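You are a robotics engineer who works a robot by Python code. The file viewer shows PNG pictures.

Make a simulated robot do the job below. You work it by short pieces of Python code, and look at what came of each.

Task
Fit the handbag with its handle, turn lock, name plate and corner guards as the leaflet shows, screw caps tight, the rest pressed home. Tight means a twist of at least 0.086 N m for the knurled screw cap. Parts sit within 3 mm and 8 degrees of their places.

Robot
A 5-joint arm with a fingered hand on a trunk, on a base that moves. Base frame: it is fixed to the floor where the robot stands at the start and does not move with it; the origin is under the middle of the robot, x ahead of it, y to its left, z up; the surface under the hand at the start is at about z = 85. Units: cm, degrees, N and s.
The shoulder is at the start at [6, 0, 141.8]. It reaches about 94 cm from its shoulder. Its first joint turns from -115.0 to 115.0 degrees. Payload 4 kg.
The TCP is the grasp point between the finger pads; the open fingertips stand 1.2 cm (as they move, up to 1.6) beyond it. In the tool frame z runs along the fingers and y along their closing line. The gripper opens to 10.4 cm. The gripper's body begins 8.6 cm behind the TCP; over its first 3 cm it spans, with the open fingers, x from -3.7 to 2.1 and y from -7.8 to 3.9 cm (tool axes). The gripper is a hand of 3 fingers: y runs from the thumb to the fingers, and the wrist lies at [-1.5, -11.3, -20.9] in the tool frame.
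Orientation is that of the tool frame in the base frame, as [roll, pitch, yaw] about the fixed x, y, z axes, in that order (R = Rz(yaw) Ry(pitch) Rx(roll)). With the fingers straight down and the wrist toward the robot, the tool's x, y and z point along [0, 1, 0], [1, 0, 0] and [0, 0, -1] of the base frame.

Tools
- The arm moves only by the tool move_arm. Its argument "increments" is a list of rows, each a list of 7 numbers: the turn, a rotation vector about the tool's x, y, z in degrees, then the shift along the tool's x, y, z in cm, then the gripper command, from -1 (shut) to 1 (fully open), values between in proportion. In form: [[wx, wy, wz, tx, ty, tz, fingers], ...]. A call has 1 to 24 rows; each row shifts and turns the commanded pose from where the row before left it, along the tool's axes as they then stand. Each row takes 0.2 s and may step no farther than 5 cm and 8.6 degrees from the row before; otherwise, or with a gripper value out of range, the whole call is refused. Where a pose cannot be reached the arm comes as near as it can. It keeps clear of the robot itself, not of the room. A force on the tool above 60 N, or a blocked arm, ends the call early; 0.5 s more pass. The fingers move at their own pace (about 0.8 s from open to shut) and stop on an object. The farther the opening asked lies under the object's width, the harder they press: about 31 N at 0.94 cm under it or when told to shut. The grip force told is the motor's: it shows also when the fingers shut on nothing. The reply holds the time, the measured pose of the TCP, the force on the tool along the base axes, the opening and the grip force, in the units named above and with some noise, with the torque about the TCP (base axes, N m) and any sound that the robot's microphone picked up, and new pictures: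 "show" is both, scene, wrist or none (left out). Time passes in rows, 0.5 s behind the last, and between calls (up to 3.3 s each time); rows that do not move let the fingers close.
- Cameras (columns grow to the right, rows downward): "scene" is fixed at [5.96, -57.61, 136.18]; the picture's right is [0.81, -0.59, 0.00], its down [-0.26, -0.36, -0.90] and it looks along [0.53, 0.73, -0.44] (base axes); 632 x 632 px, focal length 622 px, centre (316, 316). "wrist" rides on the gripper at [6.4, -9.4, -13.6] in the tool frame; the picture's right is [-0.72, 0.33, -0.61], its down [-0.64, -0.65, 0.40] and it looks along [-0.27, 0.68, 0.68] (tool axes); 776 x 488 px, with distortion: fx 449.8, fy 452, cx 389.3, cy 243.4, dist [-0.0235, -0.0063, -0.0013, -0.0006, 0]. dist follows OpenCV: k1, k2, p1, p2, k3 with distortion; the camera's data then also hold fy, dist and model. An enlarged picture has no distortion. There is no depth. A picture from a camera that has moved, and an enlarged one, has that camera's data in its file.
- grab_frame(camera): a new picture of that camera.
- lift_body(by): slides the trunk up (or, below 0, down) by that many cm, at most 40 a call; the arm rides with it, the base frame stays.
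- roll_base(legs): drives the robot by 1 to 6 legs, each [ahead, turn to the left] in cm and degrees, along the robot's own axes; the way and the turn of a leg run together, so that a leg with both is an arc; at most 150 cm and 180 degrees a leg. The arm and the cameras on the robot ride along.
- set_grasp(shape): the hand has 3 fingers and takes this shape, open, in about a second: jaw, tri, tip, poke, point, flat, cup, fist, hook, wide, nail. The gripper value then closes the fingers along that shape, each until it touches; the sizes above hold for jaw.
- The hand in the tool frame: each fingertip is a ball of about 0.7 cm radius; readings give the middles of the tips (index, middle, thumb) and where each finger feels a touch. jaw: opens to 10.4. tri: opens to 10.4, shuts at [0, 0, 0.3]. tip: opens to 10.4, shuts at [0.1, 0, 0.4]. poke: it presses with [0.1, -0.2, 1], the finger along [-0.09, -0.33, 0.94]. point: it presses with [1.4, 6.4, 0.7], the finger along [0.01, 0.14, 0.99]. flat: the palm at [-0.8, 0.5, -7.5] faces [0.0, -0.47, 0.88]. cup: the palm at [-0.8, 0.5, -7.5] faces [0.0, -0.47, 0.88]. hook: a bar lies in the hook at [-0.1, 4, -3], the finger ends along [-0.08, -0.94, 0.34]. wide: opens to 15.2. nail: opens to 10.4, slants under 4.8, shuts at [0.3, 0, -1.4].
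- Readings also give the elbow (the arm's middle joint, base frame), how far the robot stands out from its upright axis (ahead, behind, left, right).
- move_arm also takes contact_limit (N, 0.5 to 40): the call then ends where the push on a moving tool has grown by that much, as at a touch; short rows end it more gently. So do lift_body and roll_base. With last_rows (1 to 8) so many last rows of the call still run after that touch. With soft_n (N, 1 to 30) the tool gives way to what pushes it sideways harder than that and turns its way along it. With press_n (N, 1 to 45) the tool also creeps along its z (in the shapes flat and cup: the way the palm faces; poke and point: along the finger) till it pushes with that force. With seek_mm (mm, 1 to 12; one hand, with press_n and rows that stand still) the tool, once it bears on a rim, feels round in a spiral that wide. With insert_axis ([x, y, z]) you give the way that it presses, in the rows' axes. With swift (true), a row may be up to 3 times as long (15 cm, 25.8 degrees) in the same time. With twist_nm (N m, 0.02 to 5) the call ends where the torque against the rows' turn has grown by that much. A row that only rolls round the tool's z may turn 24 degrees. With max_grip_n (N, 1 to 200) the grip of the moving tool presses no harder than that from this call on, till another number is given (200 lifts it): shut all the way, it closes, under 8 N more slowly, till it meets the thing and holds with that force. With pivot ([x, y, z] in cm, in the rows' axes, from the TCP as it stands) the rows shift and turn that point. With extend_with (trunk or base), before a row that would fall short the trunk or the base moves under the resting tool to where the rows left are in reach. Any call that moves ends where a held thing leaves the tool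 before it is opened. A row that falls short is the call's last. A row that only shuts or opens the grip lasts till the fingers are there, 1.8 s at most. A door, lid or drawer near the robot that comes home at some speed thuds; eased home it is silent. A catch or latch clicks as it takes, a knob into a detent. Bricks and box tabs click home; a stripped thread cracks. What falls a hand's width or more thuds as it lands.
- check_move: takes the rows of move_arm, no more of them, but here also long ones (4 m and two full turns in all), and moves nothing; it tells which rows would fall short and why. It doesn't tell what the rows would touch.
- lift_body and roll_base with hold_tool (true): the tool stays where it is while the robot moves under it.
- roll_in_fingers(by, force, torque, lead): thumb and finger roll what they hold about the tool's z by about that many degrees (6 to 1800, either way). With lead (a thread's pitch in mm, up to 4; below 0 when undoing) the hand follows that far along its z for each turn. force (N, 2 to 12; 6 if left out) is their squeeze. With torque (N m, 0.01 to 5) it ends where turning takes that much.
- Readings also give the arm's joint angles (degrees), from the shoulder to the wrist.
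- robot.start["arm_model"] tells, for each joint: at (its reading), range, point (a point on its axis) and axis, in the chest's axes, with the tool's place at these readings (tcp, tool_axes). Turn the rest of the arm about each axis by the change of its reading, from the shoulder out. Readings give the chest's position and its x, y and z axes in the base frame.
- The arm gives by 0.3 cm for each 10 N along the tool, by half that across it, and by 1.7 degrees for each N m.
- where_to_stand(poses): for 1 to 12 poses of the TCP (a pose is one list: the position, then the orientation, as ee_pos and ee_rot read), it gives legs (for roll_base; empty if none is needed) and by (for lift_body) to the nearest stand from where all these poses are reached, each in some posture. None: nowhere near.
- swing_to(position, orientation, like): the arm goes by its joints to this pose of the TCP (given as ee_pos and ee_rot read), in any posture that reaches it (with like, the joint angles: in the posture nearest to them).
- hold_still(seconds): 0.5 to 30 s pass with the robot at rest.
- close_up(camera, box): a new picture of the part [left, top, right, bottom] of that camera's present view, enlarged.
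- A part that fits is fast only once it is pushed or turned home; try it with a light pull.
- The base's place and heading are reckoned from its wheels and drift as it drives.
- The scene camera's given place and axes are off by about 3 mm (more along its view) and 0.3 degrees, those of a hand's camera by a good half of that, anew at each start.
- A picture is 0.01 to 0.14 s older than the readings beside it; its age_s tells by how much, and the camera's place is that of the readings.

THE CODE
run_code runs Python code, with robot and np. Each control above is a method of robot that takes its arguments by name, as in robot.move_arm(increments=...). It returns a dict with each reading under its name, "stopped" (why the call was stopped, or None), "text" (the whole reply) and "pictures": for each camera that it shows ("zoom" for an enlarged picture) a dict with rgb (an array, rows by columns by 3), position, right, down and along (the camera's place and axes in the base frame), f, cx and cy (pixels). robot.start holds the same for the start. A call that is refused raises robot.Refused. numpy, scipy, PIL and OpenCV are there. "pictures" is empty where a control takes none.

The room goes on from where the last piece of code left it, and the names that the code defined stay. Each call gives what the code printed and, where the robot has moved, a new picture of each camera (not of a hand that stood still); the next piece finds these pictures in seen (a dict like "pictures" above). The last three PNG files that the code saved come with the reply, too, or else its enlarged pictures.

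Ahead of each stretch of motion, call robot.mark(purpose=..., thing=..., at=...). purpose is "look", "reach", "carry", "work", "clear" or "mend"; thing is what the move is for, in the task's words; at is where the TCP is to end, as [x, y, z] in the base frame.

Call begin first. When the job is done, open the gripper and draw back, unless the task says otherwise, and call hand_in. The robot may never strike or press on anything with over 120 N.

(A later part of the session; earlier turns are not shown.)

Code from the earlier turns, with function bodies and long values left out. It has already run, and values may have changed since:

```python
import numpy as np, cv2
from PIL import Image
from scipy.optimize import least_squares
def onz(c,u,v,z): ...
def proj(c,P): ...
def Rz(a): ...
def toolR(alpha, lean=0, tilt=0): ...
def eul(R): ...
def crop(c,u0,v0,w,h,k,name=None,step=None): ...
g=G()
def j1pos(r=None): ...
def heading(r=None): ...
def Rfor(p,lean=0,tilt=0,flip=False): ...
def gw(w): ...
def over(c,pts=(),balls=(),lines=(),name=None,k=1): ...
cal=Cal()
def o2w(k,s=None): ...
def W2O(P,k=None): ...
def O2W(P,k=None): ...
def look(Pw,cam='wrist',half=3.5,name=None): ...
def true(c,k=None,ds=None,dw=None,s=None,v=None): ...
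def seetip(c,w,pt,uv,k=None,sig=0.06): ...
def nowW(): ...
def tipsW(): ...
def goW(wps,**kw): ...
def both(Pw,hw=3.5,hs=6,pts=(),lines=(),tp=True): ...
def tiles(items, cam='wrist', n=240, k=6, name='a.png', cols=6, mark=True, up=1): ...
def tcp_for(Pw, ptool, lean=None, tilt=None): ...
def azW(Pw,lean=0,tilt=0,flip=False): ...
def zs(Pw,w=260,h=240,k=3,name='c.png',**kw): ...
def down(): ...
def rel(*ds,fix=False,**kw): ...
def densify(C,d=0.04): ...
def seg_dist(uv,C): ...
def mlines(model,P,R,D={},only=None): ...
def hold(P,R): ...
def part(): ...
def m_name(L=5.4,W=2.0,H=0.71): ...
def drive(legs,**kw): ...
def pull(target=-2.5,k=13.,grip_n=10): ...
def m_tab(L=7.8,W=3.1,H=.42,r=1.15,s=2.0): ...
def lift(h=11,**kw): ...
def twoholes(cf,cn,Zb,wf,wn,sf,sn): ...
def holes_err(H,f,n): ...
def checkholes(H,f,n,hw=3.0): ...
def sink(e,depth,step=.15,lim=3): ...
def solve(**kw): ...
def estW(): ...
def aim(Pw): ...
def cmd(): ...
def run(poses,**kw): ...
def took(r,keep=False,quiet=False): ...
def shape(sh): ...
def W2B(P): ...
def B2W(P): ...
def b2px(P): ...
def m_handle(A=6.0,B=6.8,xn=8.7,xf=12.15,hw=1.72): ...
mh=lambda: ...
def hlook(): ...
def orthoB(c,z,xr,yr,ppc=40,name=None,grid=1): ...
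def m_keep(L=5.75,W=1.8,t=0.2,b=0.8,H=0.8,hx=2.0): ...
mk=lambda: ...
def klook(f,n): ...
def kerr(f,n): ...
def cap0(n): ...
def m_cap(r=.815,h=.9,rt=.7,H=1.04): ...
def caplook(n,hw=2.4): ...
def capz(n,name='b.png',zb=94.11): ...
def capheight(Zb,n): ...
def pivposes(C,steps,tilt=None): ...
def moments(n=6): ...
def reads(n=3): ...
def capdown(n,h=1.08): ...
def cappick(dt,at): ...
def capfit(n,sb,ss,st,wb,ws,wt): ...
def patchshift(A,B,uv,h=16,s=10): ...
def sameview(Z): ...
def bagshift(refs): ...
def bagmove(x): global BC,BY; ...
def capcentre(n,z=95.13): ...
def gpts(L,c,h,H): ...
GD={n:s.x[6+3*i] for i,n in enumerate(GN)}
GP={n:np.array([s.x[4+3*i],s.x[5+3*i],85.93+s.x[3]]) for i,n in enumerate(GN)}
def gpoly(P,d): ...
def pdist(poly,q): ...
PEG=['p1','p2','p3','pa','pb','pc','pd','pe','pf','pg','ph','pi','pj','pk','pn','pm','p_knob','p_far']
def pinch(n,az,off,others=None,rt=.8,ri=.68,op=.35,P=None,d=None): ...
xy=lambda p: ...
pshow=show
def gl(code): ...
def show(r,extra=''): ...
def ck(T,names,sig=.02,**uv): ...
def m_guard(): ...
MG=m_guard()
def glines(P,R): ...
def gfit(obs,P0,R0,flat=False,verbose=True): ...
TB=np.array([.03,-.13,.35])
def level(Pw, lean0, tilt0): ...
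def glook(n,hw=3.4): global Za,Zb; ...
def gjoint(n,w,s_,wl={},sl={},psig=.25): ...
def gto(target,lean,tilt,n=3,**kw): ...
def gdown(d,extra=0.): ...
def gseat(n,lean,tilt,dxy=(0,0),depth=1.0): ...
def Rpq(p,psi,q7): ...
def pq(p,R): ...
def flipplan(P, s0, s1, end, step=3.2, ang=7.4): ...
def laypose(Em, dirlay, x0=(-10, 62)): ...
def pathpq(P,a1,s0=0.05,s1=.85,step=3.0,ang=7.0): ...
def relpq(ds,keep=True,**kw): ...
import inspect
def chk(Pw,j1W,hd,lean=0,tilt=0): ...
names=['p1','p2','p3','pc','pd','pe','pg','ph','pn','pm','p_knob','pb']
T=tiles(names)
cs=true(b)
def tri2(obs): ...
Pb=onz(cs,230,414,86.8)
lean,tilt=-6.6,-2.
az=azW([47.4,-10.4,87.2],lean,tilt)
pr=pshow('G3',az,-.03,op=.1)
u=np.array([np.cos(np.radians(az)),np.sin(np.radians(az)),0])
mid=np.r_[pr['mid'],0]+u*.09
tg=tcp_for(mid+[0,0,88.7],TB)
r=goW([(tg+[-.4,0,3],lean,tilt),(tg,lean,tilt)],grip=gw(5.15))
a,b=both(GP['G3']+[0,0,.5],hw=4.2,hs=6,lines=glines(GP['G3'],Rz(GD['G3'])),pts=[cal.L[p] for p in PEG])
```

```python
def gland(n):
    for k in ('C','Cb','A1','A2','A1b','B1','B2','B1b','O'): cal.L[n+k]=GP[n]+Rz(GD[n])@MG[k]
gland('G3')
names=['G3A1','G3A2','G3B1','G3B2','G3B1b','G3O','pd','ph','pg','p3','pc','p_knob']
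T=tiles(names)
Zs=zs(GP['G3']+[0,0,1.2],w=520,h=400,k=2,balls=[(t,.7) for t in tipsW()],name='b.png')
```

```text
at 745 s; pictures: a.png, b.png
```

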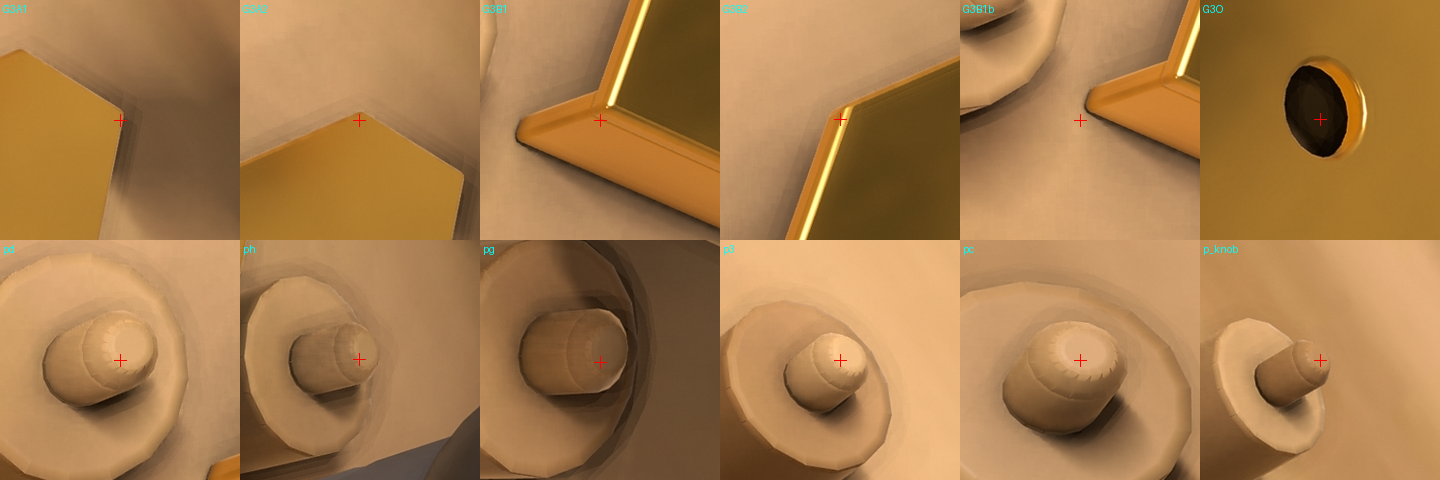

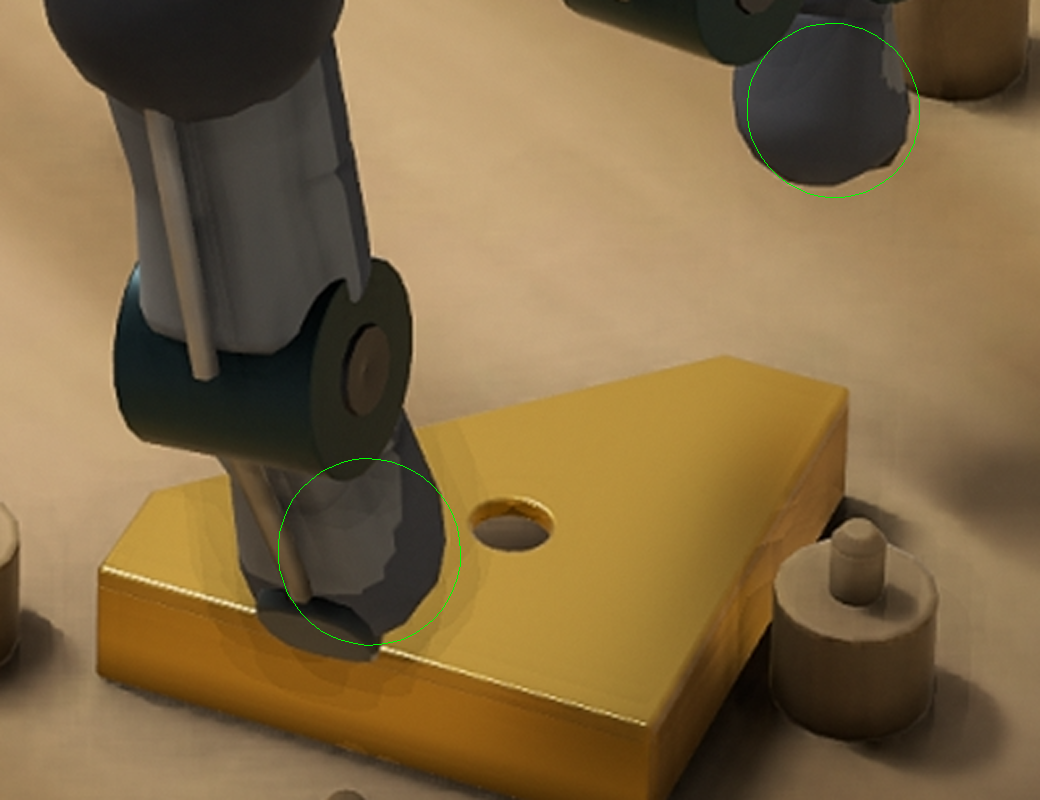

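```python
ck(T,names,G3A1=(125,110),G3A2=(361,110),G3B1=(604,106),G3B2=(846,104),G3B1b=(1083,106),G3O=(1327,108),pd=(128,342),ph=(366,351),pg=(609,349),p3=(845,352),pc=(1083,350),p_knob=(1318,359))
solve(only=cal.k)
print(nowW()[0],estW()); tw=np.array(tipsW()); print(tw.round(2))
cs=true(Zs); 
for i,uv in ((0,(821,97)),(2,(345,548))):
    q=proj(cs,tw[i]); s=np.dot(tw[i]-cs['position'],cs['along'])/cs['f']; print(i,q.round(0),'off right/down cm',((np.array(uv)-q)*s).round(2))
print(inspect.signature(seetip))
print('want idx',pr['qi'],'th',pr['qt'])
over(cs,balls=[(t,.7) for t in tw],lines=glines(GP['G3'],Rz(GD['G3'])),name='b.png')
a=look(GP['G3']+[0,0,.5],'wrist',4.2); over(true(a),balls=[(t,.7) for t in tw],lines=glines(GP['G3'],Rz(GD['G3'])),name='a.png')
```

```text
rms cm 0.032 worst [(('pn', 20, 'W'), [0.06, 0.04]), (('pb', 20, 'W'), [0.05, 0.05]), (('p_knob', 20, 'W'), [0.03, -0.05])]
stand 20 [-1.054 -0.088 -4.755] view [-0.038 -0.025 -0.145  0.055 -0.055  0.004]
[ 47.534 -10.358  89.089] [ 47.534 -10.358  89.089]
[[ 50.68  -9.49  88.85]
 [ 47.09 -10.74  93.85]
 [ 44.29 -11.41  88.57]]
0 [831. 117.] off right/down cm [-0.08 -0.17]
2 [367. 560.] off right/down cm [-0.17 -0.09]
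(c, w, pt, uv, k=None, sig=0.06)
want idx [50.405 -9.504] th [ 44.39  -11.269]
at 745 s; pictures: b.png, a.png
```

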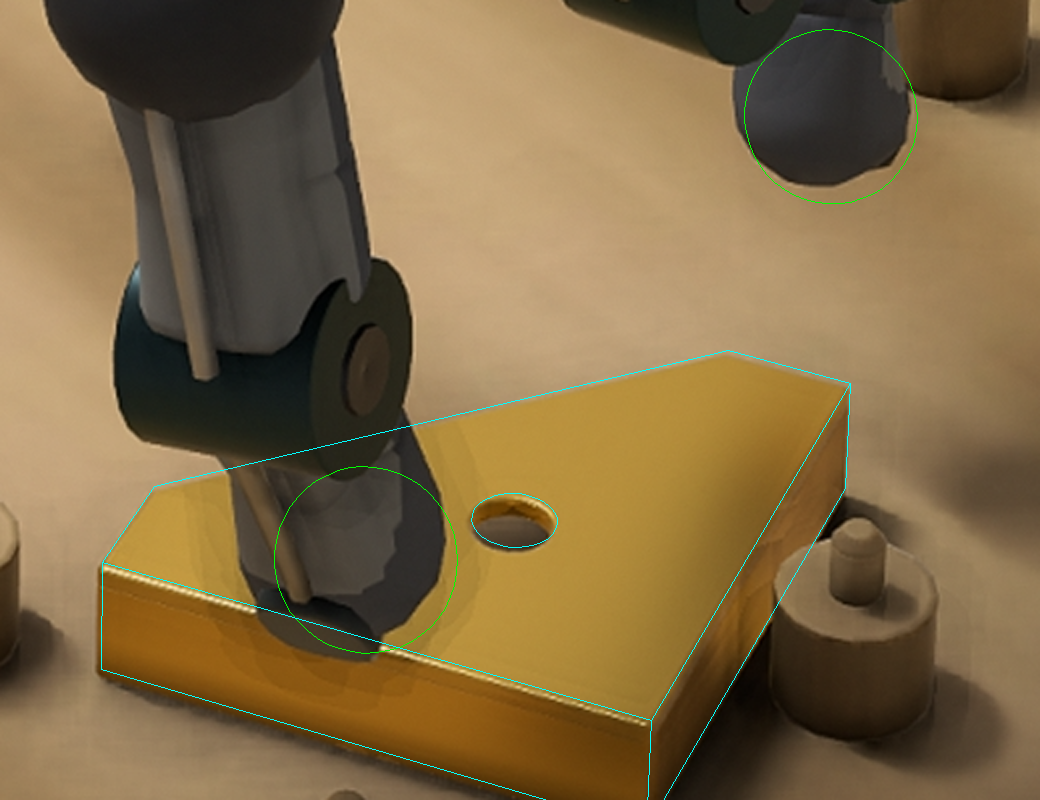

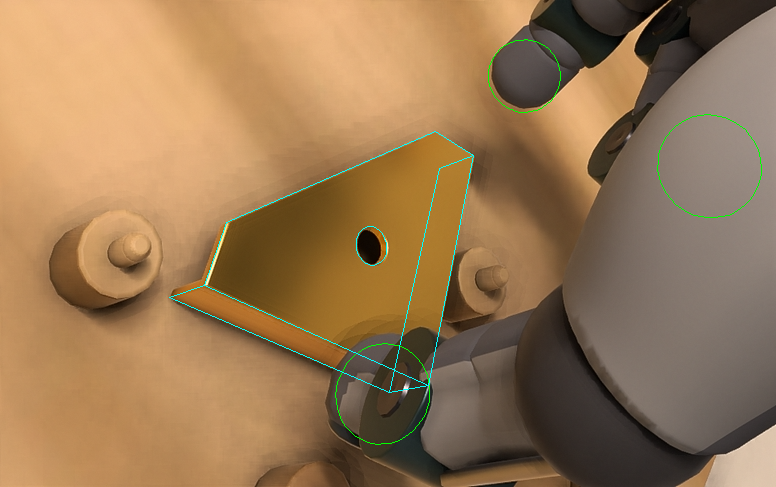

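```python
def tri2(obs,x0=[45,-10,87.]):
    def ff(P): return np.concatenate([(proj(c,P)-uv)*np.dot(P-c['position'],c['along'])/c['f'] for c,uv in obs])
    so=least_squares(ff,np.array(x0,float)); return so.x,np.abs(so.fun).max()
Za=look(tw[0],'wrist',1.5); over(true(Za),balls=[(tw[0],.7)],name='a.png')
Zb=look(tw[0],'scene',5); Zb=crop(Zb,216,216,200,200,4); over(true(Zb),balls=[(tw[0],.7)],name='b.png')
print(proj(true(Za),tw[0]),proj(true(Zb),tw[0]))
F=np.array([r_['fingertips'] for r_ in g.log[-12:]]); print(F[:,0]); print([r_['gripper_width'] for r_ in g.log[-12:]])
ws=np.array([(r_['gripper_width'],*r_['fingertips'][0],*r_['fingertips'][2]) for r_ in g.log if r_['shape']=='tip' and 4<r_['gripper_width']<5.6]); print(len(ws),ws.mean(0).round(2),ws.std(0).round(2))
```

```text
[387.387 243.301] [398.684 399.095]
[[ 0.2   0.6   0.27]
 [ 0.11  0.56  0.37]
 [ 0.11  0.56  0.37]
 [ 0.19  0.57  0.39]
 [ 0.09  0.47  0.41]
 [ 0.06  1.68  0.41]
 [ 0.06  1.68  0.41]
 [-0.04  3.34  0.37]
 [-0.04  3.34  0.37]
 [-0.04  3.34  0.37]
 [-0.04  3.34  0.37]
 [ 0.    3.25  0.36]]
[0.3, 0.07, 0.01, 0.0, 0.0, 2.16, 2.16, 5.33, 5.33, 5.33, 5.33, 5.25]
31 [ 4.87  0.02  3.1   0.37 -0.01 -3.25  0.27] [0.51 0.06 0.23 0.04 0.04 0.27 0.07]
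at 745 s; pictures: a.png, b.png
```

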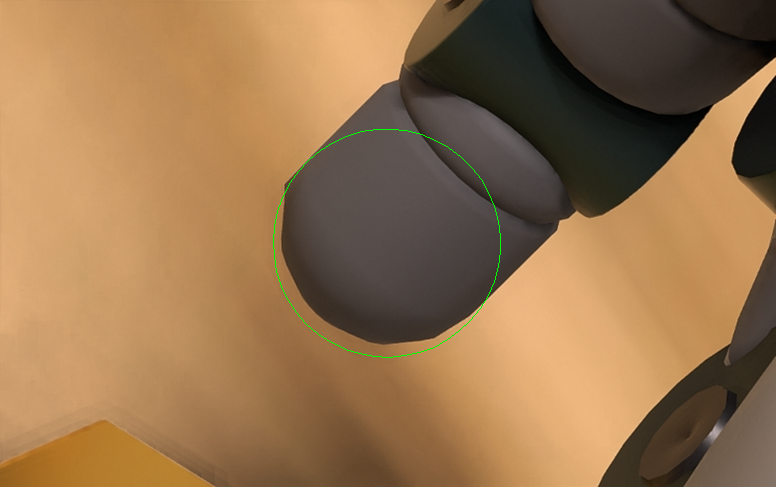

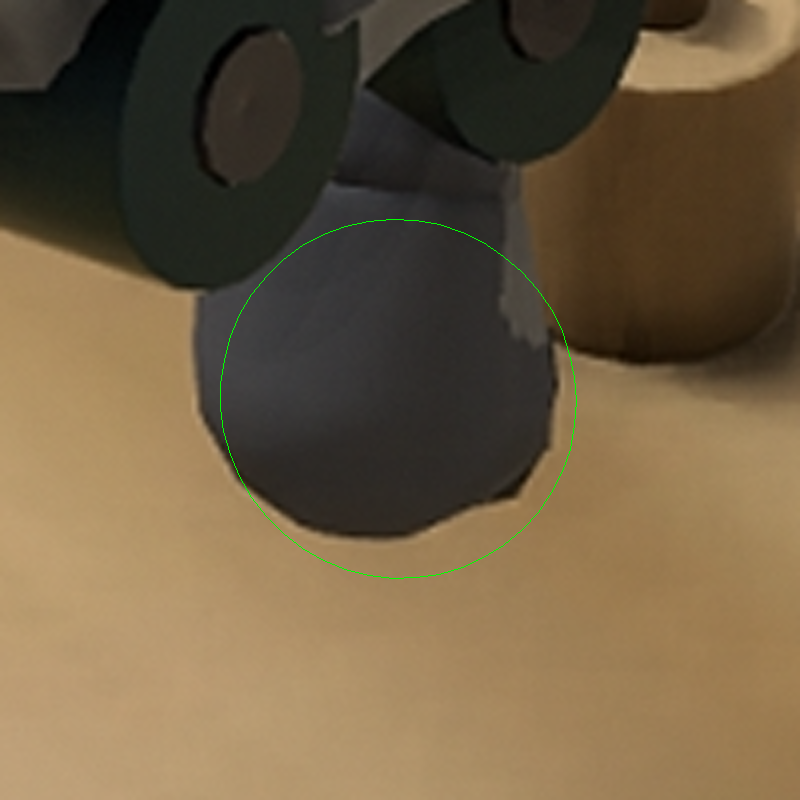

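```python
lean,tilt=-7.7,-2.
az=azW([47.4,-10.4,87.2],lean,tilt); pr=pshow('G3',az,-.25,op=.0)
u=np.array([np.cos(np.radians(az)),np.sin(np.radians(az)),0])
g.lean,g.tilt=lean,tilt
TT=np.array([-.01,-3.29,.28]); TI=np.array([.02,3.13,.37])
tg=tcp_for(np.r_[pr['qt'],86.8]+u*.08,TT); Rg=toolR(az,lean,tilt); tg[2]+=86.93-(tg+Rg@TI)[2]
print(tg,'index',tg+Rg@TI,'want',pr['qi'],'thumb',tg+Rg@TT)
p_now=nowW()[0]+np.array([0,0,.05])-u*.05
d=tg-p_now; print(d)
A,_=o2w(cal.k); pc=cmd()[0]; dd=A.T@d; po=[]
for fx,z in ((.6,-.2),(1,-.45),(1,-.7)):
    q=pc+[dd[0]*fx,dd[1]*fx,z]; po.append((q,Rfor(q,-6.6+(lean+6.6)*fx,tilt,False)))
for z in np.linspace(-.7,dd[2],8)[1:]:
    q=pc+[dd[0],dd[1],z]; po.append((q,Rfor(q,lean,tilt,False)))
r=run(po,grip=gw(4.88),contact_limit=1.5); print(r['fingertips'])
a,b=both(GP['G3']+[0,0,0],hw=4.2,hs=5.5,lines=glines(GP['G3'],Rz(GD['G3'])))
```

```text
az 17.9 rho -123.6 off -0.25 idx clipA 0.56 th legB 0.61 ang 15 15 com 0.19 w 4.75 cl 1.98 ph 0.10 pg [ 47.498 -10.566]
[ 47.717 -10.452  87.19 ] index [50.715 -9.515 86.93 ] want [50.462 -9.607] thumb [ 44.612 -11.506  86.799]
[ 0.231 -0.079 -1.949]
t 747.1 odo [48.63 -6.51 87.22] W [ 47.84 -10.43  87.22] azW 17.8 lean -7.8 tilt -2.1 F [0.6, 0.7, 0.0] M [0.0, 0.02, -0.02] w 4.88 gf 0.0  
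    joints allow a turn about the tool's z of: [0.0, 0.0]
[[-0.02, 3.23, 0.41], [-0.93, -0.42, -4.62], [0.01, -3.21, 0.3]]
at 747 s; pictures: scene, wrist, a.png, b.png
```

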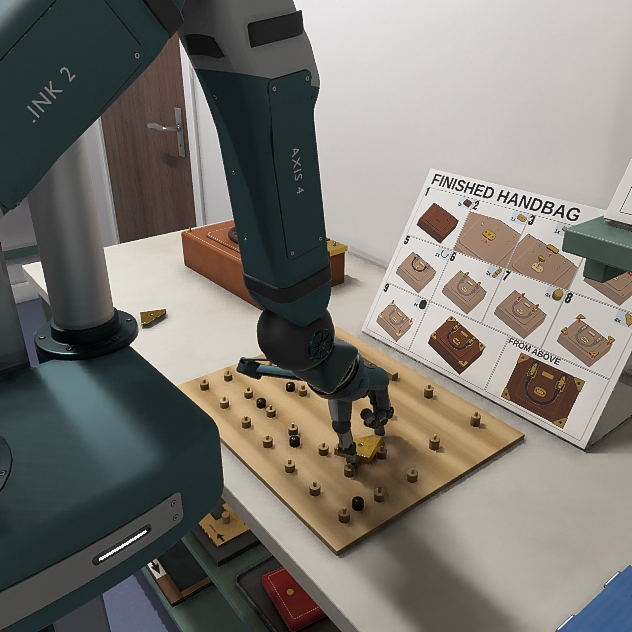

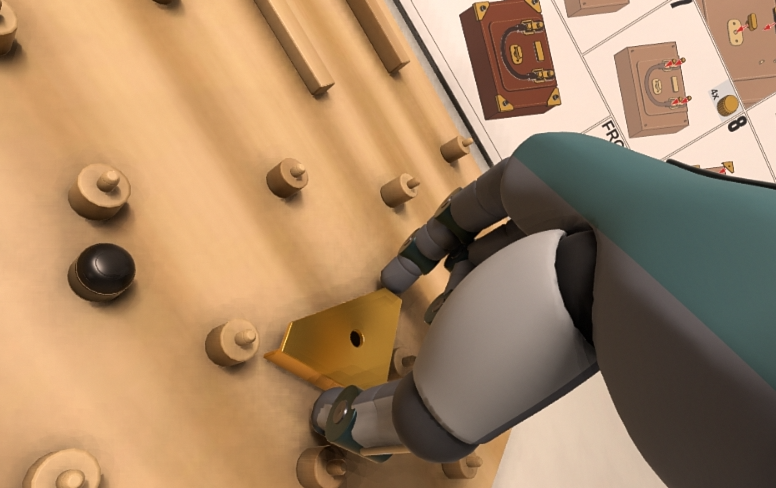

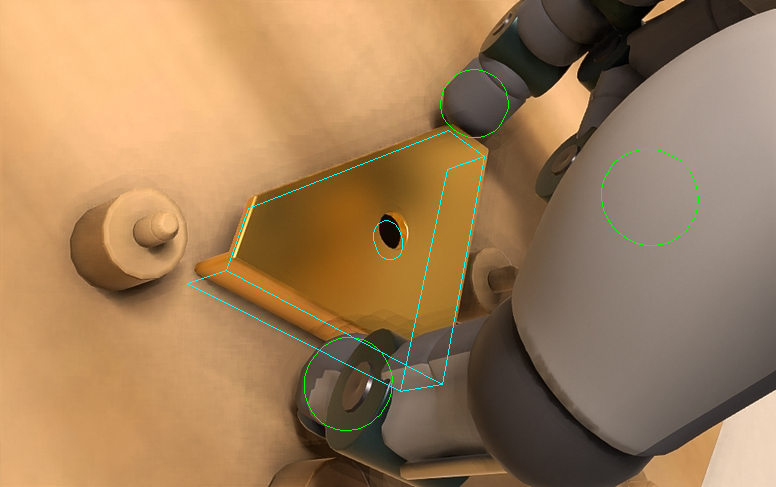

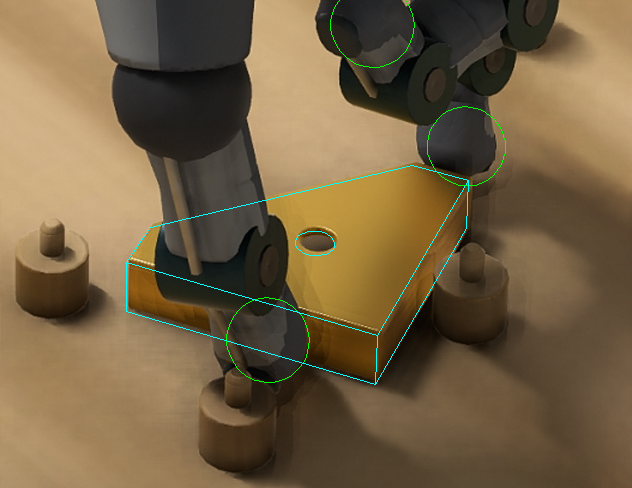

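```python
names=['G3A1','G3A2','G3B1','G3B2','G3B1b','G3O','pd','pg','p3','pc','p_knob','pe']
T=tiles(names)
Zs=zs(GP['G3']+[0.3,0,.3],w=520,h=400,k=2.4,balls=[(t,.7) for t in tipsW()],name='b.png')
```

```text
at 747 s; pictures: a.png, b.png
```

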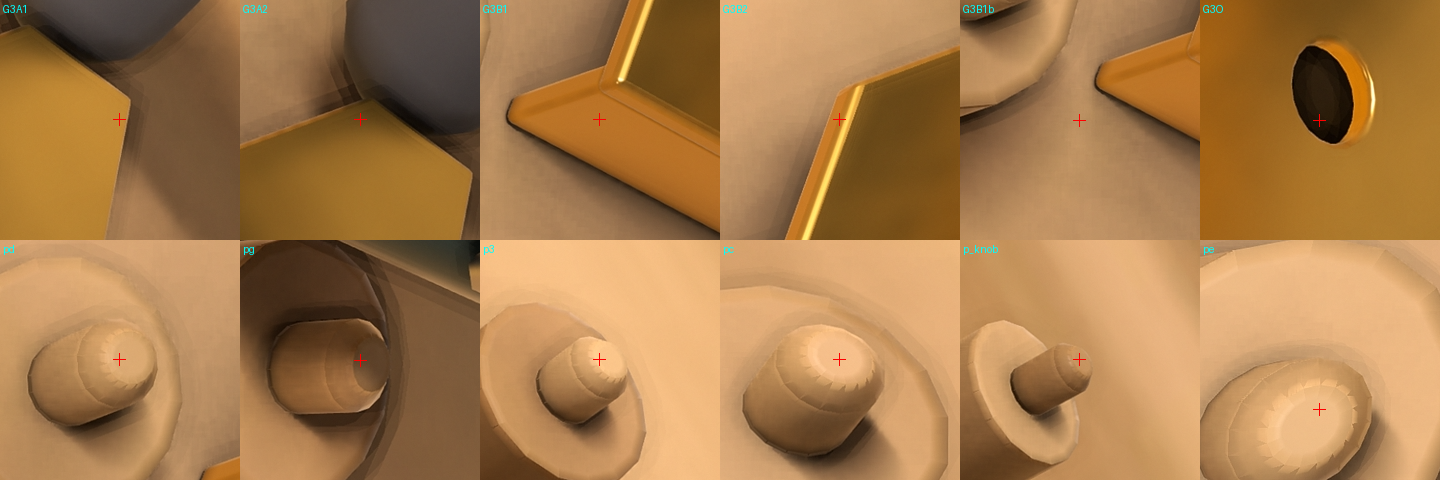

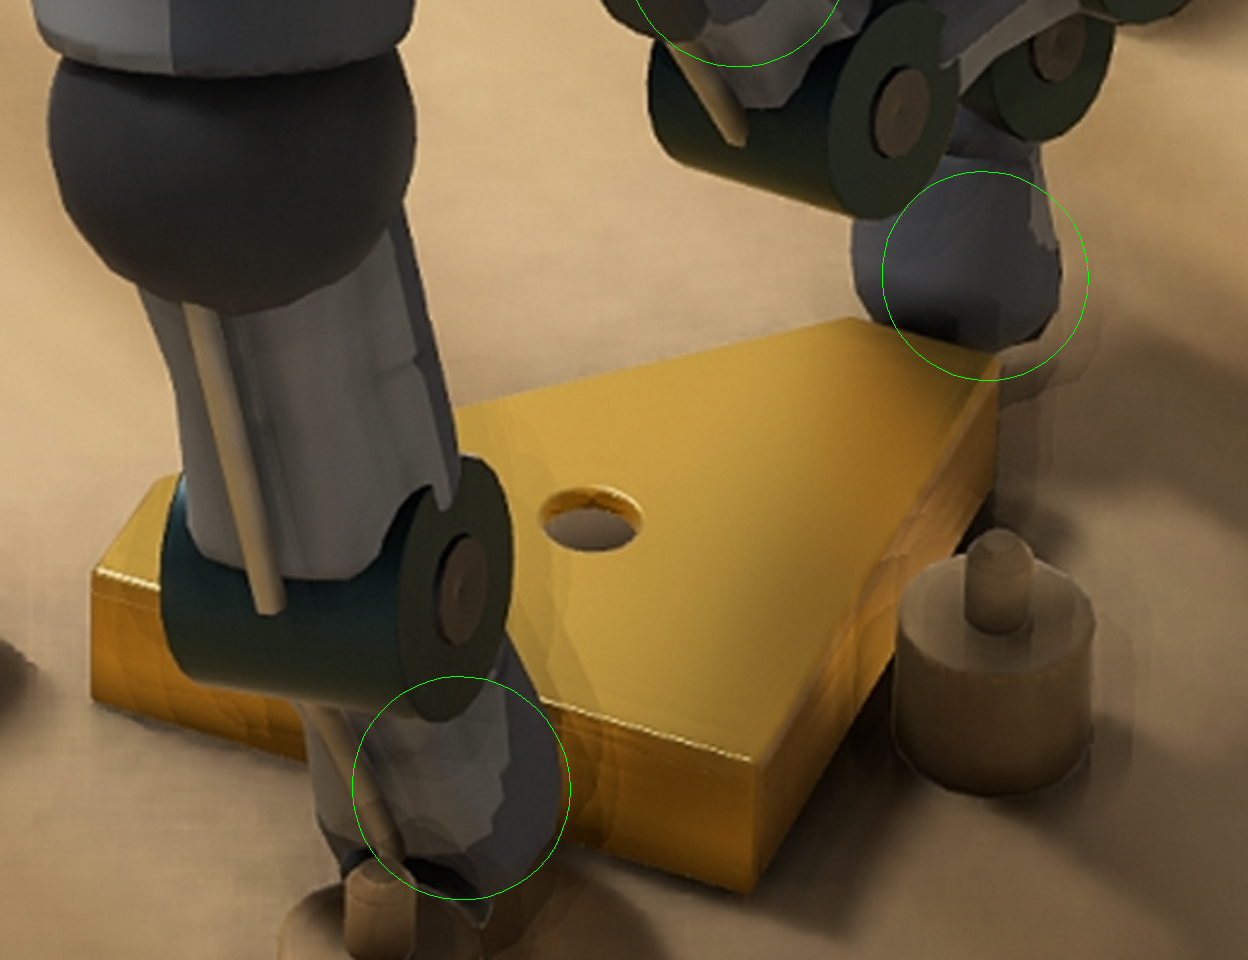

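```python
def gcheck(n,sp,wp,wl,ball=None):
    # flat guard from the scene camera, then the hand camera's place from guard and pegs
    P,R=gfit([(true(Zs),sp)],GP[n],Rz(GD[n]),flat=True); GP[n]=P; GD[n]=eul(R)[2]; gland(n)
    ck(T,names,**{n+k:v for k,v in wp.items()},**wl); solve(only=cal.k)
    p,Rt=nowW(); w=g.st['gripper_width']
    ti=p+Rt@[.02,w/2+.68,.37]; tt=p+Rt@[-.01,-w/2-.82,.28]
    Rg=Rz(GD[n]); q=lambda t:(Rz(45)@Rg.T@(t-(P+Rg@MG['C'])))*[-1,-1,1]
    print('TCP',p,'\n index (from leg A.., from leg B.., over top)',q(ti).round(2),' thumb',q(tt).round(2))
    if ball is not None:
        cs=true(Zs); s=np.dot(ti-cs['position'],cs['along'])/cs['f']; print(' scene ball off right/down',((np.array(ball)-proj(cs,ti))*s).round(2))
    return ti,tt
cal.obs=[o for o in cal.obs if not o[1].startswith('G3')]
ti,tt=gcheck('G3',dict(C=(757,762),Cb=(751,895),A1=(998,357),A2=(852,317),B1=(93,570),B2=(160,477),B1b=(92,700),O=(591,518)),
  dict(A1=(133,100),A2=(373,97),B1=(612,84),B2=(855,84),B1b=(1092,87),O=(1338,92)),dict(pd=(129,356),pg=(373,368),p3=(606,355),pc=(840,354),p_knob=(1080,364),pe=(1318,426)),(957,258))
print(ti,tt)
```

```text
guard [ 46.946 -10.118  86.997] rpy [   0.    0. -106.] rms 0.008 max 0.016
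rms cm 0.037 worst [(('p_knob', 20, 'W'), [0.05, -0.08]), (('pn', 20, 'W'), [0.06, 0.04]), (('pb', 20, 'W'), [0.05, 0.05])]
stand 20 [-1.067 -0.038 -4.782] view [-0.025  0.047 -0.131  0.042 -0.071 -0.024]
TCP [ 47.804 -10.479  87.049] 
 index (from leg A.., from leg B.., over top) [ 5.49  0.47 -0.19]  thumb [-0.77  1.71 -0.35]
 scene ball off right/down [-0.12 -0.22]
[50.797 -9.555 86.802] [ 44.726 -11.512  86.645]
at 747 s; pictures: none, as the robot has not moved
```

```python
r=rel([0,0,.09],[0,0,0],[0,0,0],[0,0,0],grip=[g.grip,g.grip,gw(4.0),gw(4.0)],max_grip_n=6); print(r['fingertips']); print(r['text'].split('fingertips')[1][:300])
a,b=both(GP['G3'],hw=4.2,hs=5.5,lines=glines(GP['G3'],Rz(GD['G3'])),tp=False)
```

```text
t 748.8 odo [48.65 -6.55 87.39] W [ 47.85 -10.44  87.39] azW 17.7 lean -7.8 tilt -2.2 F [-0.2, -0.8, 1.8] M [0.0, 0.02, 0.02] w 4.34 gf 6.1  
    mean force: [-0.29, 0.1, 0.32]
    touch: [[0.05, 2.38, 0.52], -, [0.16, -2.38, 0.29]]
    joints allow a turn about the tool's z of: [0.0, 0.0]
[[-0.02, 2.9, 0.38], [-0.85, -0.27, -5.32], [0.0, -2.87, 0.28]]
: [[-0.02, 2.9, 0.38], [-0.85, -0.27, -5.32], [0.0, -2.87, 0.28]]
touch: [[0.05, 2.38, 0.52], -, [0.16, -2.38, 0.29]]
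joint angles: [-94.6, 42.4, 0.0, 129.6, 0.0, -31.9, -12.2]
elbow: [28.5, -11.76, 142.5]
joints allow a turn about the tool's z of: [0.0, 0.0]
trunk travel left (down, up): [-71.1, 27
at 749 s; pictures: scene, wrist, a.png, b.png
```

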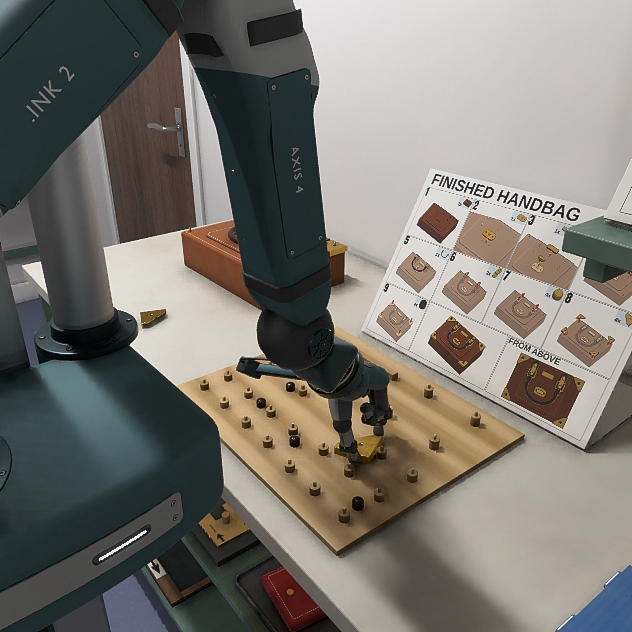

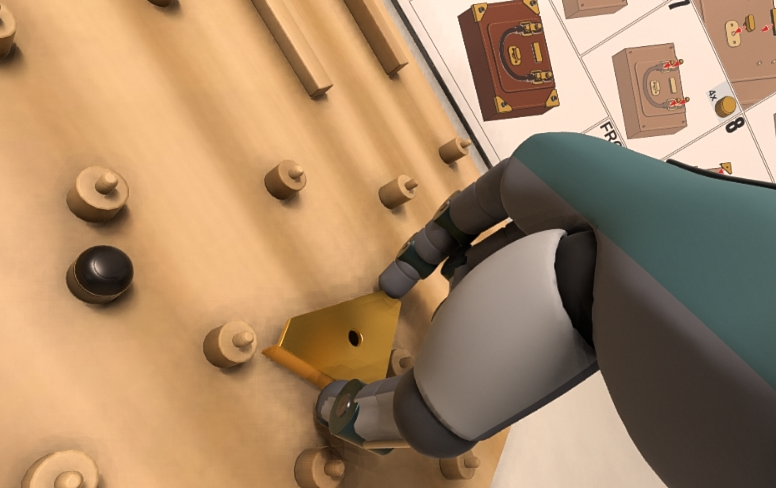

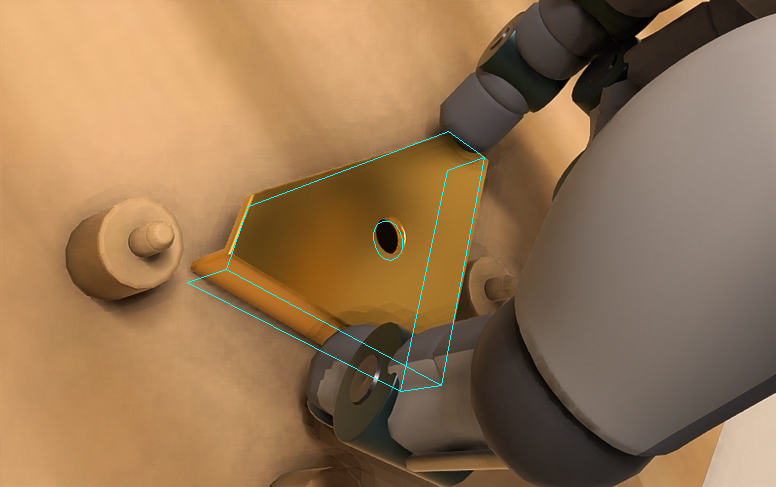

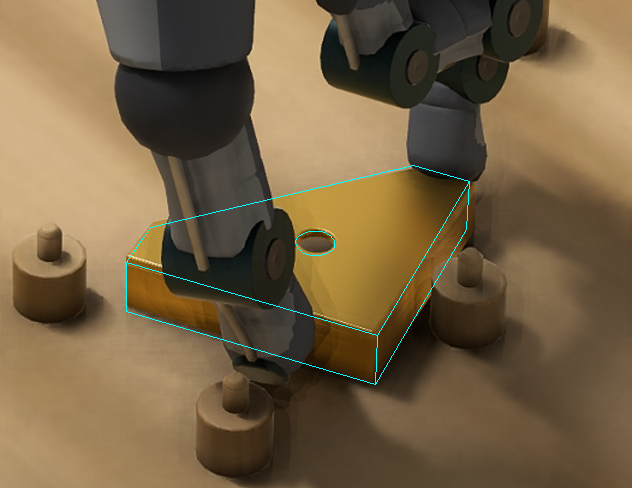

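```python
hold(GP['G3'],Rz(GD['G3']-2.5))
robot.mark(purpose='carry',thing='corner guard',at=[float(v) for v in W2O(cal.L['cnr_t']+[0.5,0,0])])
r=rel([0,0,.2],[0,0,.4],[0,0,.7],[0,0,1.2],[0,0,1.8],[0,0,2.2],[0,0,2.2],[0,0,1.7],[0,0,.9],[0,0,.3],grip=gw(4.0),max_grip_n=6); print(r['fingertips'])
glook('cnr')
```

```text
in hand [ 0.617 -0.732  0.065] part rpy now [   0.       0.    -108.474] tool az 17.7
t 750.7 odo [48.63 -6.54 93.22] W [ 47.83 -10.43  93.22] azW 17.8 lean -7.8 tilt -2.0 F [0.6, 0.4, -0.5] M [-0.01, -0.03, -0.02] w 3.95 gf 0.1 STOP: stopped in row 8: the held thing left the tool; the commanded pose is now the measured one 
    joints allow a turn about the tool's z of: [0.0, 0.0]
    stopped in row 8: the held thing left the tool; the commanded pose is now the measured one
Traceback (most recent call last):
  File "code320", line 3, in <module>
    r=rel([0,0,.2],[0,0,.4],[0,0,.7],[0,0,1.2],[0,0,1.8],[0,0,2.2],[0,0,2.2],[0,0,1.7],[0,0,.9],[0,0,.3],grip=gw(4.0),max_grip_n=6); print(r['fingertips'])
  File "code57", line 7, in rel
    try: return run(poses,**kw)
                ~~~^^^^^^^^^^^^
RuntimeError: unexpected stop
at 751 s; pictures: scene, wrist
```

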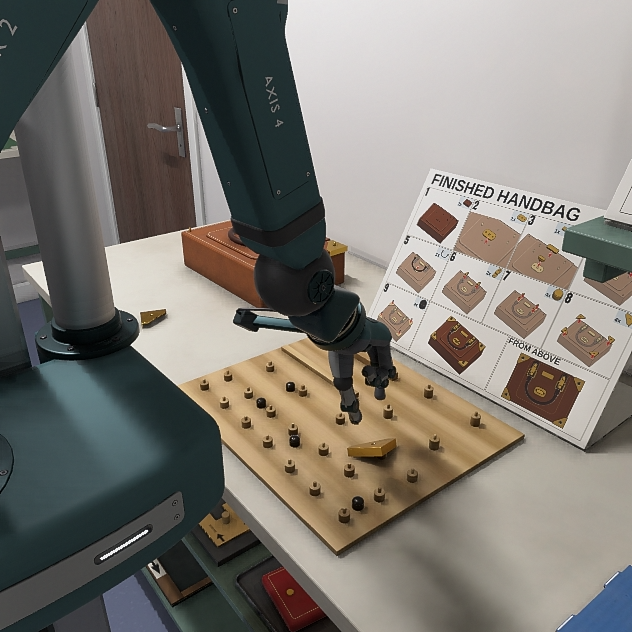

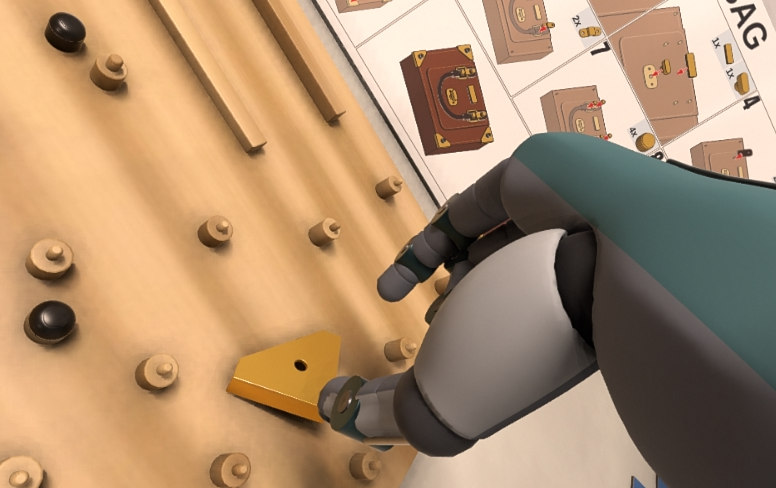

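```python
Pg=np.array([48,-11,87.3])
Za=look(Pg,'wrist',4.2); Za=crop(Za,108,0,560,488,2); Zs=zs(Pg,w=520,h=360,k=2.4,name='b.png')
Image.fromarray(np.asarray(Za['rgb']).astype(np.uint8)).save('a.png')
print(g.st['text'])
```

```text
time_s: 750.7
ee_pos: [48.63, -6.54, 93.22]
ee_rot: [178.0, 7.8, 112.3]
force: [0.6, 0.4, -0.5]
moment: [-0.01, -0.03, -0.02]
gripper_width: 3.95
grasp_force: 0.1
shape: tip
fingertips: [[-0.04, 2.63, 0.47], [-0.89, -0.43, -4.77], [-0.07, -2.85, 0.31]]
joint angles: [-94.6, 31.4, 0.0, 132.7, 0.0, -24.0, -12.3]
elbow: [23.99, -13.02, 147.15]
joints allow a turn about the tool's z of: [0.0, 0.0]
trunk travel left (down, up): [-71.2, 27.8]
robot x, y, heading: [2.41, -11.71, -81.9]
stands out: [28.6, 28.6, 50.9, 32.6]
chest position: [2.69, -11.66, 119.91]
chest axes: [[0.1423, -0.9898, 0.0], [0.9898, 0.1423, -0.0004], [0.0004, 0.0, 1.0]]
stops so far: 1
stopped in row 8: the held thing left the tool; the commanded pose is now the measured one
at 751 s; pictures: b.png, a.png
```

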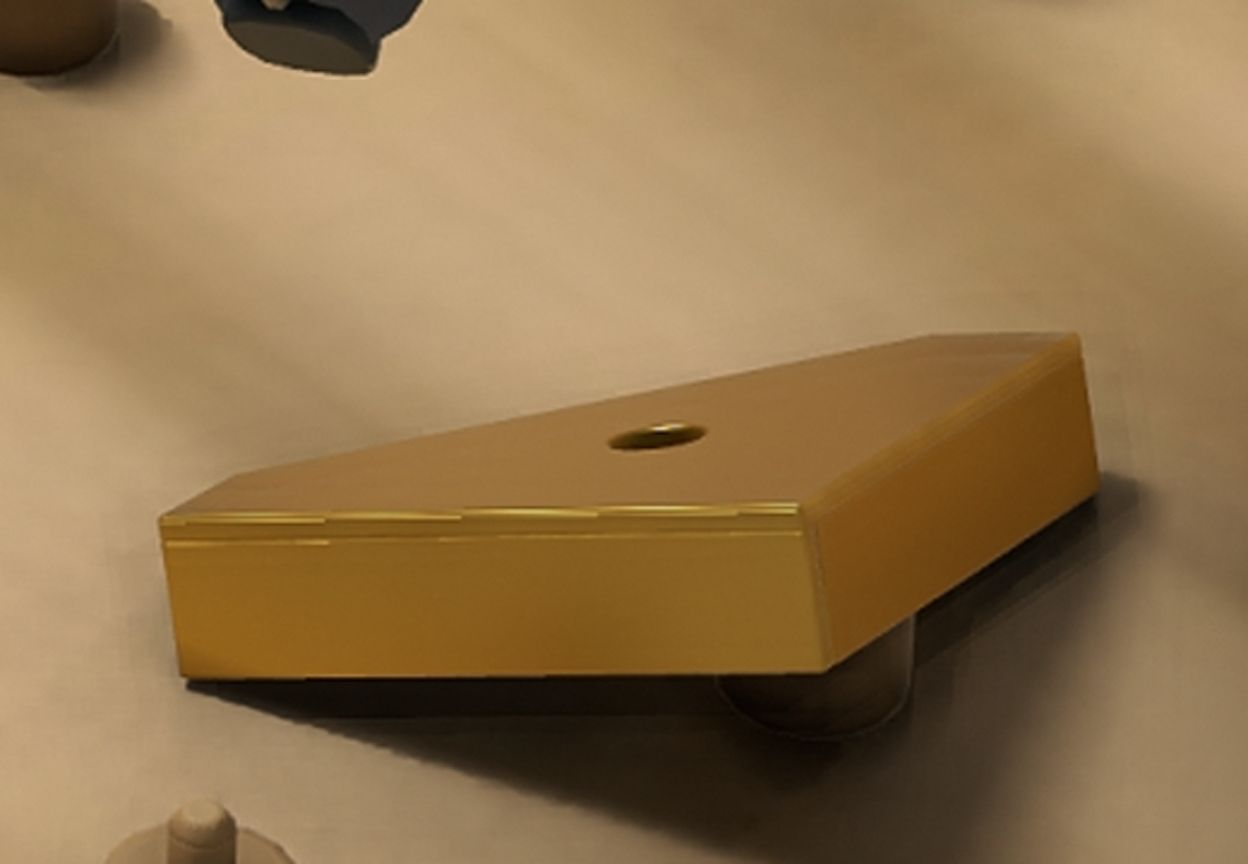

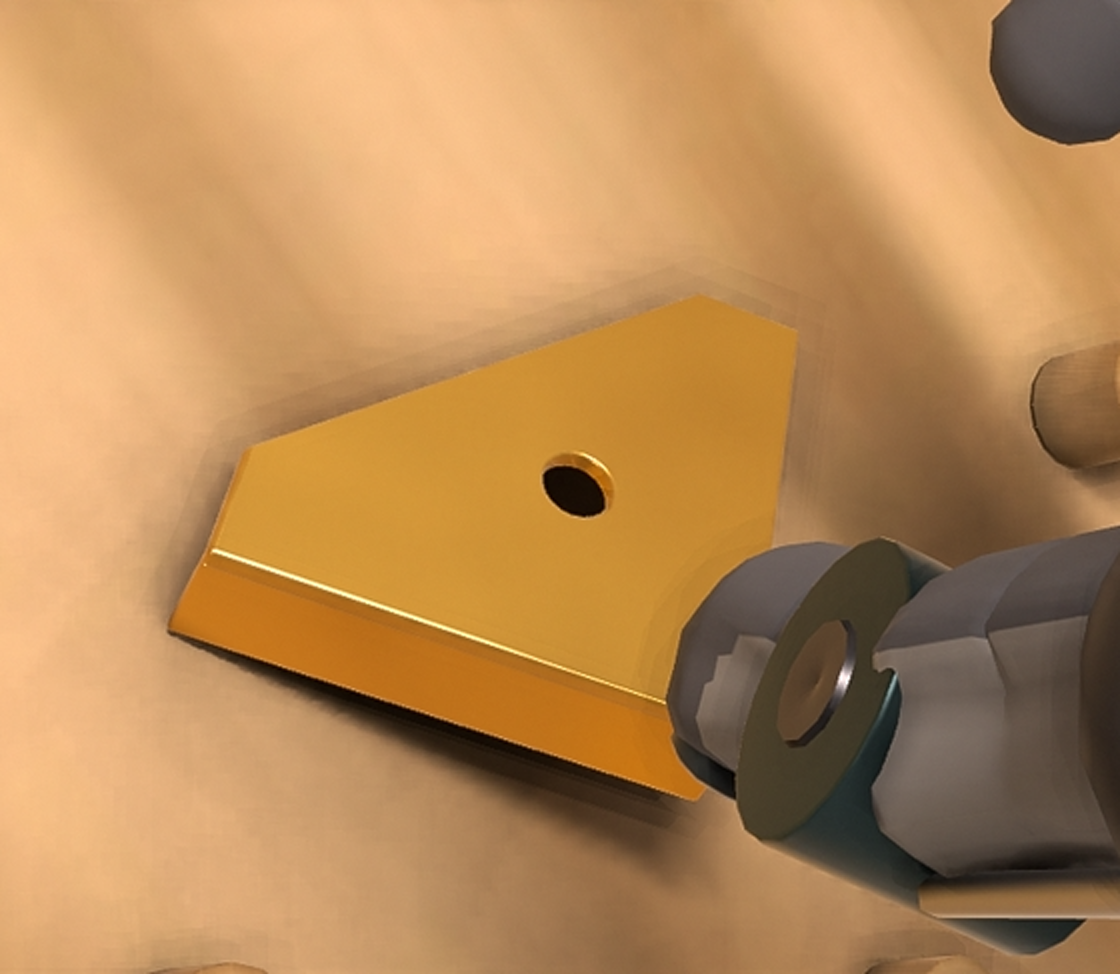

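```python
sp=dict(C=(808,505),Cb=(827,670),A1=(1079,333),A1b=(1099,494),A2=(930,335),B1=(160,517),B1b=(181,678),B2=(239,475),O=(657,436))
wp=dict(A1=(798,329),A2=(699,293),B1=(210,552),B2=(249,447),B1b=(168,631),Cb=(697,800),O=(579,483))
P1,R1=gfit([(true(Zs),sp),(true(Za),wp)],np.array([48.3,-11.3,87.4]),Rz(-108))
P2,R2=gfit([(true(Zs),sp)],P1,R1); P3,R3=gfit([(true(Za),wp)],P1,R1)
for k in ('C','Cb','A1','A1b','A2','B1','B1b','B2','O'): print(k,(P1+R1@MG[k]).round(2))
print('peg in guard frame',R1.T@(cal.L['ph']-P1))
print('normal',R1[:,2],np.degrees(np.arccos(R1[2,2])))
for p in ['pg','ph','pi','pd','p3','pn','p_knob']: print(p,cal.L[p].round(2))
```

```text
guard [ 48.168 -11.14   87.23 ] rpy [  -0.3  -27.7 -108.5] rms 0.028 max 0.072
guard [ 48.143 -11.2    87.299] rpy [  -0.5  -27.6 -108.2] rms 0.016 max 0.055
guard [ 48.053 -11.092  87.353] rpy [  -0.6  -27.8 -108.5] rms 0.007 max 0.014
C [ 47.43 -13.34  88.45]
Cb [ 47.27 -13.8   87.5 ]
A1 [ 51.45 -11.64  86.91]
A1b [ 51.29 -12.1   85.96]
A2 [ 50.96 -10.77  86.57]
B1 [45.25 -9.54 86.94]
B1b [ 45.09 -10.01  86.  ]
B2 [46.17 -9.16 86.59]
O [ 48.17 -11.14  87.23]
peg in guard frame [ 0.995  0.772 -0.247]
normal [0.153 0.439 0.885] 27.713027432111883
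pg [ 43.32 -12.49  87.45]
ph [ 48.58 -12.33  87.47]
pi [ 48.89 -17.59  87.4 ]
pd [43.19 -7.5  87.43]
p3 [48.89 -3.61 87.34]
pn [ 55.17 -15.    87.94]
p_knob [54.95 -6.47 87.92]
at 751 s; pictures: none, as the robot has not moved
```

```python
for i,r_ in enumerate(g.log):
    if r_['shape']=='tip' and r_['time_s']>560 and r_['grasp_force']>2:
        ft=np.array(r_['fingertips']); tc=r_.get('touch')
        try:
            s=' '.join(str((np.array(tc[j])-ft[j]).round(2)) if not isinstance(tc[j],str) and tc[j] is not None else '-' for j in (0,2))
        except Exception as e: s=str(tc)
        print(i,r_['time_s'],np.round(r_['ee_pos'],1),'w',r_['gripper_width'],'gf',r_['grasp_force'],s,ft[0],ft[2],r_['force'])
```

```text
208 646.6 [41.  -8.4 87.6] w 3.99 gf 4.6 [-0.25 -0.28  0.31] [-0.1   0.29  0.32] [0.16 2.61 0.42] [-0.04 -2.78  0.38] [-0.5, 1.0, 3.6]
209 647.7 [41.  -8.3 89.1] w 3.35 gf 4.4 None [0.09 2.16 0.32] [ 0.09 -2.31  0.1 ] [-0.1, -0.4, -0.7]
212 653.6 [41.  -8.2 87.1] w 4.32 gf 5.9 [-0.08 -0.48  0.01] [0.11 0.4  0.17] [0.07 2.83 0.44] [-0.08 -2.84  0.3 ] [0.5, -0.2, 0.0]
213 654.9 [41.  -8.1 89. ] w 4.32 gf 5.8 [-0.09 -0.39 -0.07] [ 0.18  0.59 -0.02] [0.07 2.83 0.44] [-0.08 -2.84  0.3 ] [-1.3, -0.6, -0.4]
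214 660.1 [69.6 48.5 99. ] w 4.25 gf 5.8 [-0.05 -0.35  0.06] [0.05 0.58 0.08] [0.07 2.8  0.35] [-0.08 -2.84  0.3 ] [0.1, -0.4, -0.2]
215 662.1 [76.1 63.1 95. ] w 4.24 gf 6.0 [-0.06 -0.44  0.08] [ 0.13  0.56 -0.04] [0.07 2.8  0.35] [-0.08 -2.84  0.3 ] [-0.9, -0.3, -1.2]
216 663.2 [76.5 63.3 94.8] w 4.23 gf 5.4 [-0.03 -0.36  0.05] [ 0.11  0.63 -0.04] [0.07 2.8  0.35] [-0.1  -2.91  0.27] [0.3, -0.1, 0.3]
217 664.9 [76.5 63.3 94. ] w 4.01 gf 6.2 [ 0.08 -0.33  0.1 ] [-0.09  0.44  0.02] [0.   2.75 0.36] [ 0.07 -2.82  0.37] [1.2, -0.4, 1.4]
222 676.9 [ 55.1 -10.5  87. ] w 4.35 gf 5.8 [ 0.19 -0.43 -0.07] [-0.09  0.62  0.14] [-0.07  2.84  0.42] [ 0.01 -3.01  0.13] [0.1, -0.1, 0.1]
223 678.2 [ 55.1 -10.5  89.4] w 4.35 gf 5.6 [ 0.15 -0.52 -0.03] [-0.1   0.59  0.24] [-0.07  2.84  0.42] [ 0.01 -3.01  0.13] [0.2, -0.1, -0.4]
224 682.5 [58.9 42.2 99. ] w 4.34 gf 5.6 [ 0.21 -0.39 -0.06] [-0.14  0.65  0.24] [-0.07  2.84  0.42] [ 0.01 -3.01  0.13] [-0.7, -0.3, -1.5]
225 688.2 [58.7 18.  98.9] w 4.16 gf 5.9 [ 0.06 -0.58 -0.01] [-0.11  0.65  0.22] [-0.07  2.84  0.42] [ 0.01 -3.01  0.13] [0.2, 0.1, -0.5]
226 690.9 [77.3 35.2 95.2] w 4.12 gf 6.3 [ 0.01 -0.53 -0.06] [-0.15  0.62  0.21] [-0.07  2.84  0.42] [ 0.01 -3.01  0.13] [0.0, -0.1, -0.8]
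227 692.0 [77.2 35.5 94.4] w 4.11 gf 6.2 [ 0.1  -0.46  0.01] [-0.1   0.62  0.  ] [-0.07  2.84  0.42] [-0.1  -3.02  0.28] [-0.1, -0.1, -1.2]
228 693.3 [77.5 35.6 94.5] w 3.43 gf 6.1 [ 0.02 -0.35  0.06] [-0.49  0.    0.89] [-0.03  2.53  0.42] [ 0.03 -2.39  0.26] [3.5, -0.2, 1.9]
229 694.6 [77.6 35.6 94.1] w 3.57 gf 4.1 [ 0.01 -0.39  0.1 ] [-0.48  0.    0.82] [-0.03  2.53  0.42] [ 0.05 -2.38  0.17] [2.1, -0.1, 0.4]
235 708.1 [37.8  0.  87. ] w 3.34 gf 6.4 [ 0.2   0.68 -2.25] [0.05 0.7  0.1 ] [0.11 1.9  0.27] [-0.03 -2.35  0.24] [0.7, 1.5, -0.4]
237 711.9 [39.5  0.  87.6] w 0.3 gf 3.4 [-0.02 -0.55  0.1 ] [0.03 0.59 0.09] [0.2  0.6  0.27] [ 0.07 -0.82  0.31] [-0.5, -0.8, -1.0]
238 713.3 [39.7  0.  90.7] w 0.07 gf 4.2 [-0.09 -0.58 -0.04] [0.   0.56 0.09] [0.11 0.56 0.37] [ 0.07 -0.82  0.31] [0.0, 0.0, -0.9]
239 718.6 [39.5 40.2 89.7] w 0.01 gf 3.8 [-0.05 -0.51 -0.1 ] [-0.03  0.6   0.  ] [0.11 0.56 0.37] [ 0.07 -0.82  0.31] [-0.4, -0.7, -1.0]
240 719.4 [39.4 43.2 87.9] w 0.0 gf 3.9 [-0.13 -0.39 -0.07] [-0.01  0.75  0.16] [0.19 0.57 0.39] [ 0.07 -0.82  0.31] [-0.1, 0.1, -0.1]
241 721.3 [39.4 43.  86.7] w 0.0 gf 4.6 [-0.01 -0.5  -0.12] [-0.05  0.64  0.07] [0.09 0.47 0.41] [ 0.07 -0.82  0.31] [-0.4, 0.3, -0.6]
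250 748.8 [48.6 -6.6 87.4] w 4.34 gf 6.1 [ 0.07 -0.52  0.14] [0.16 0.49 0.01] [-0.02  2.9   0.38] [ 0.   -2.87  0.28] [-0.2, -0.8, 1.8]
at 751 s; pictures: none, as the robot has not moved
```

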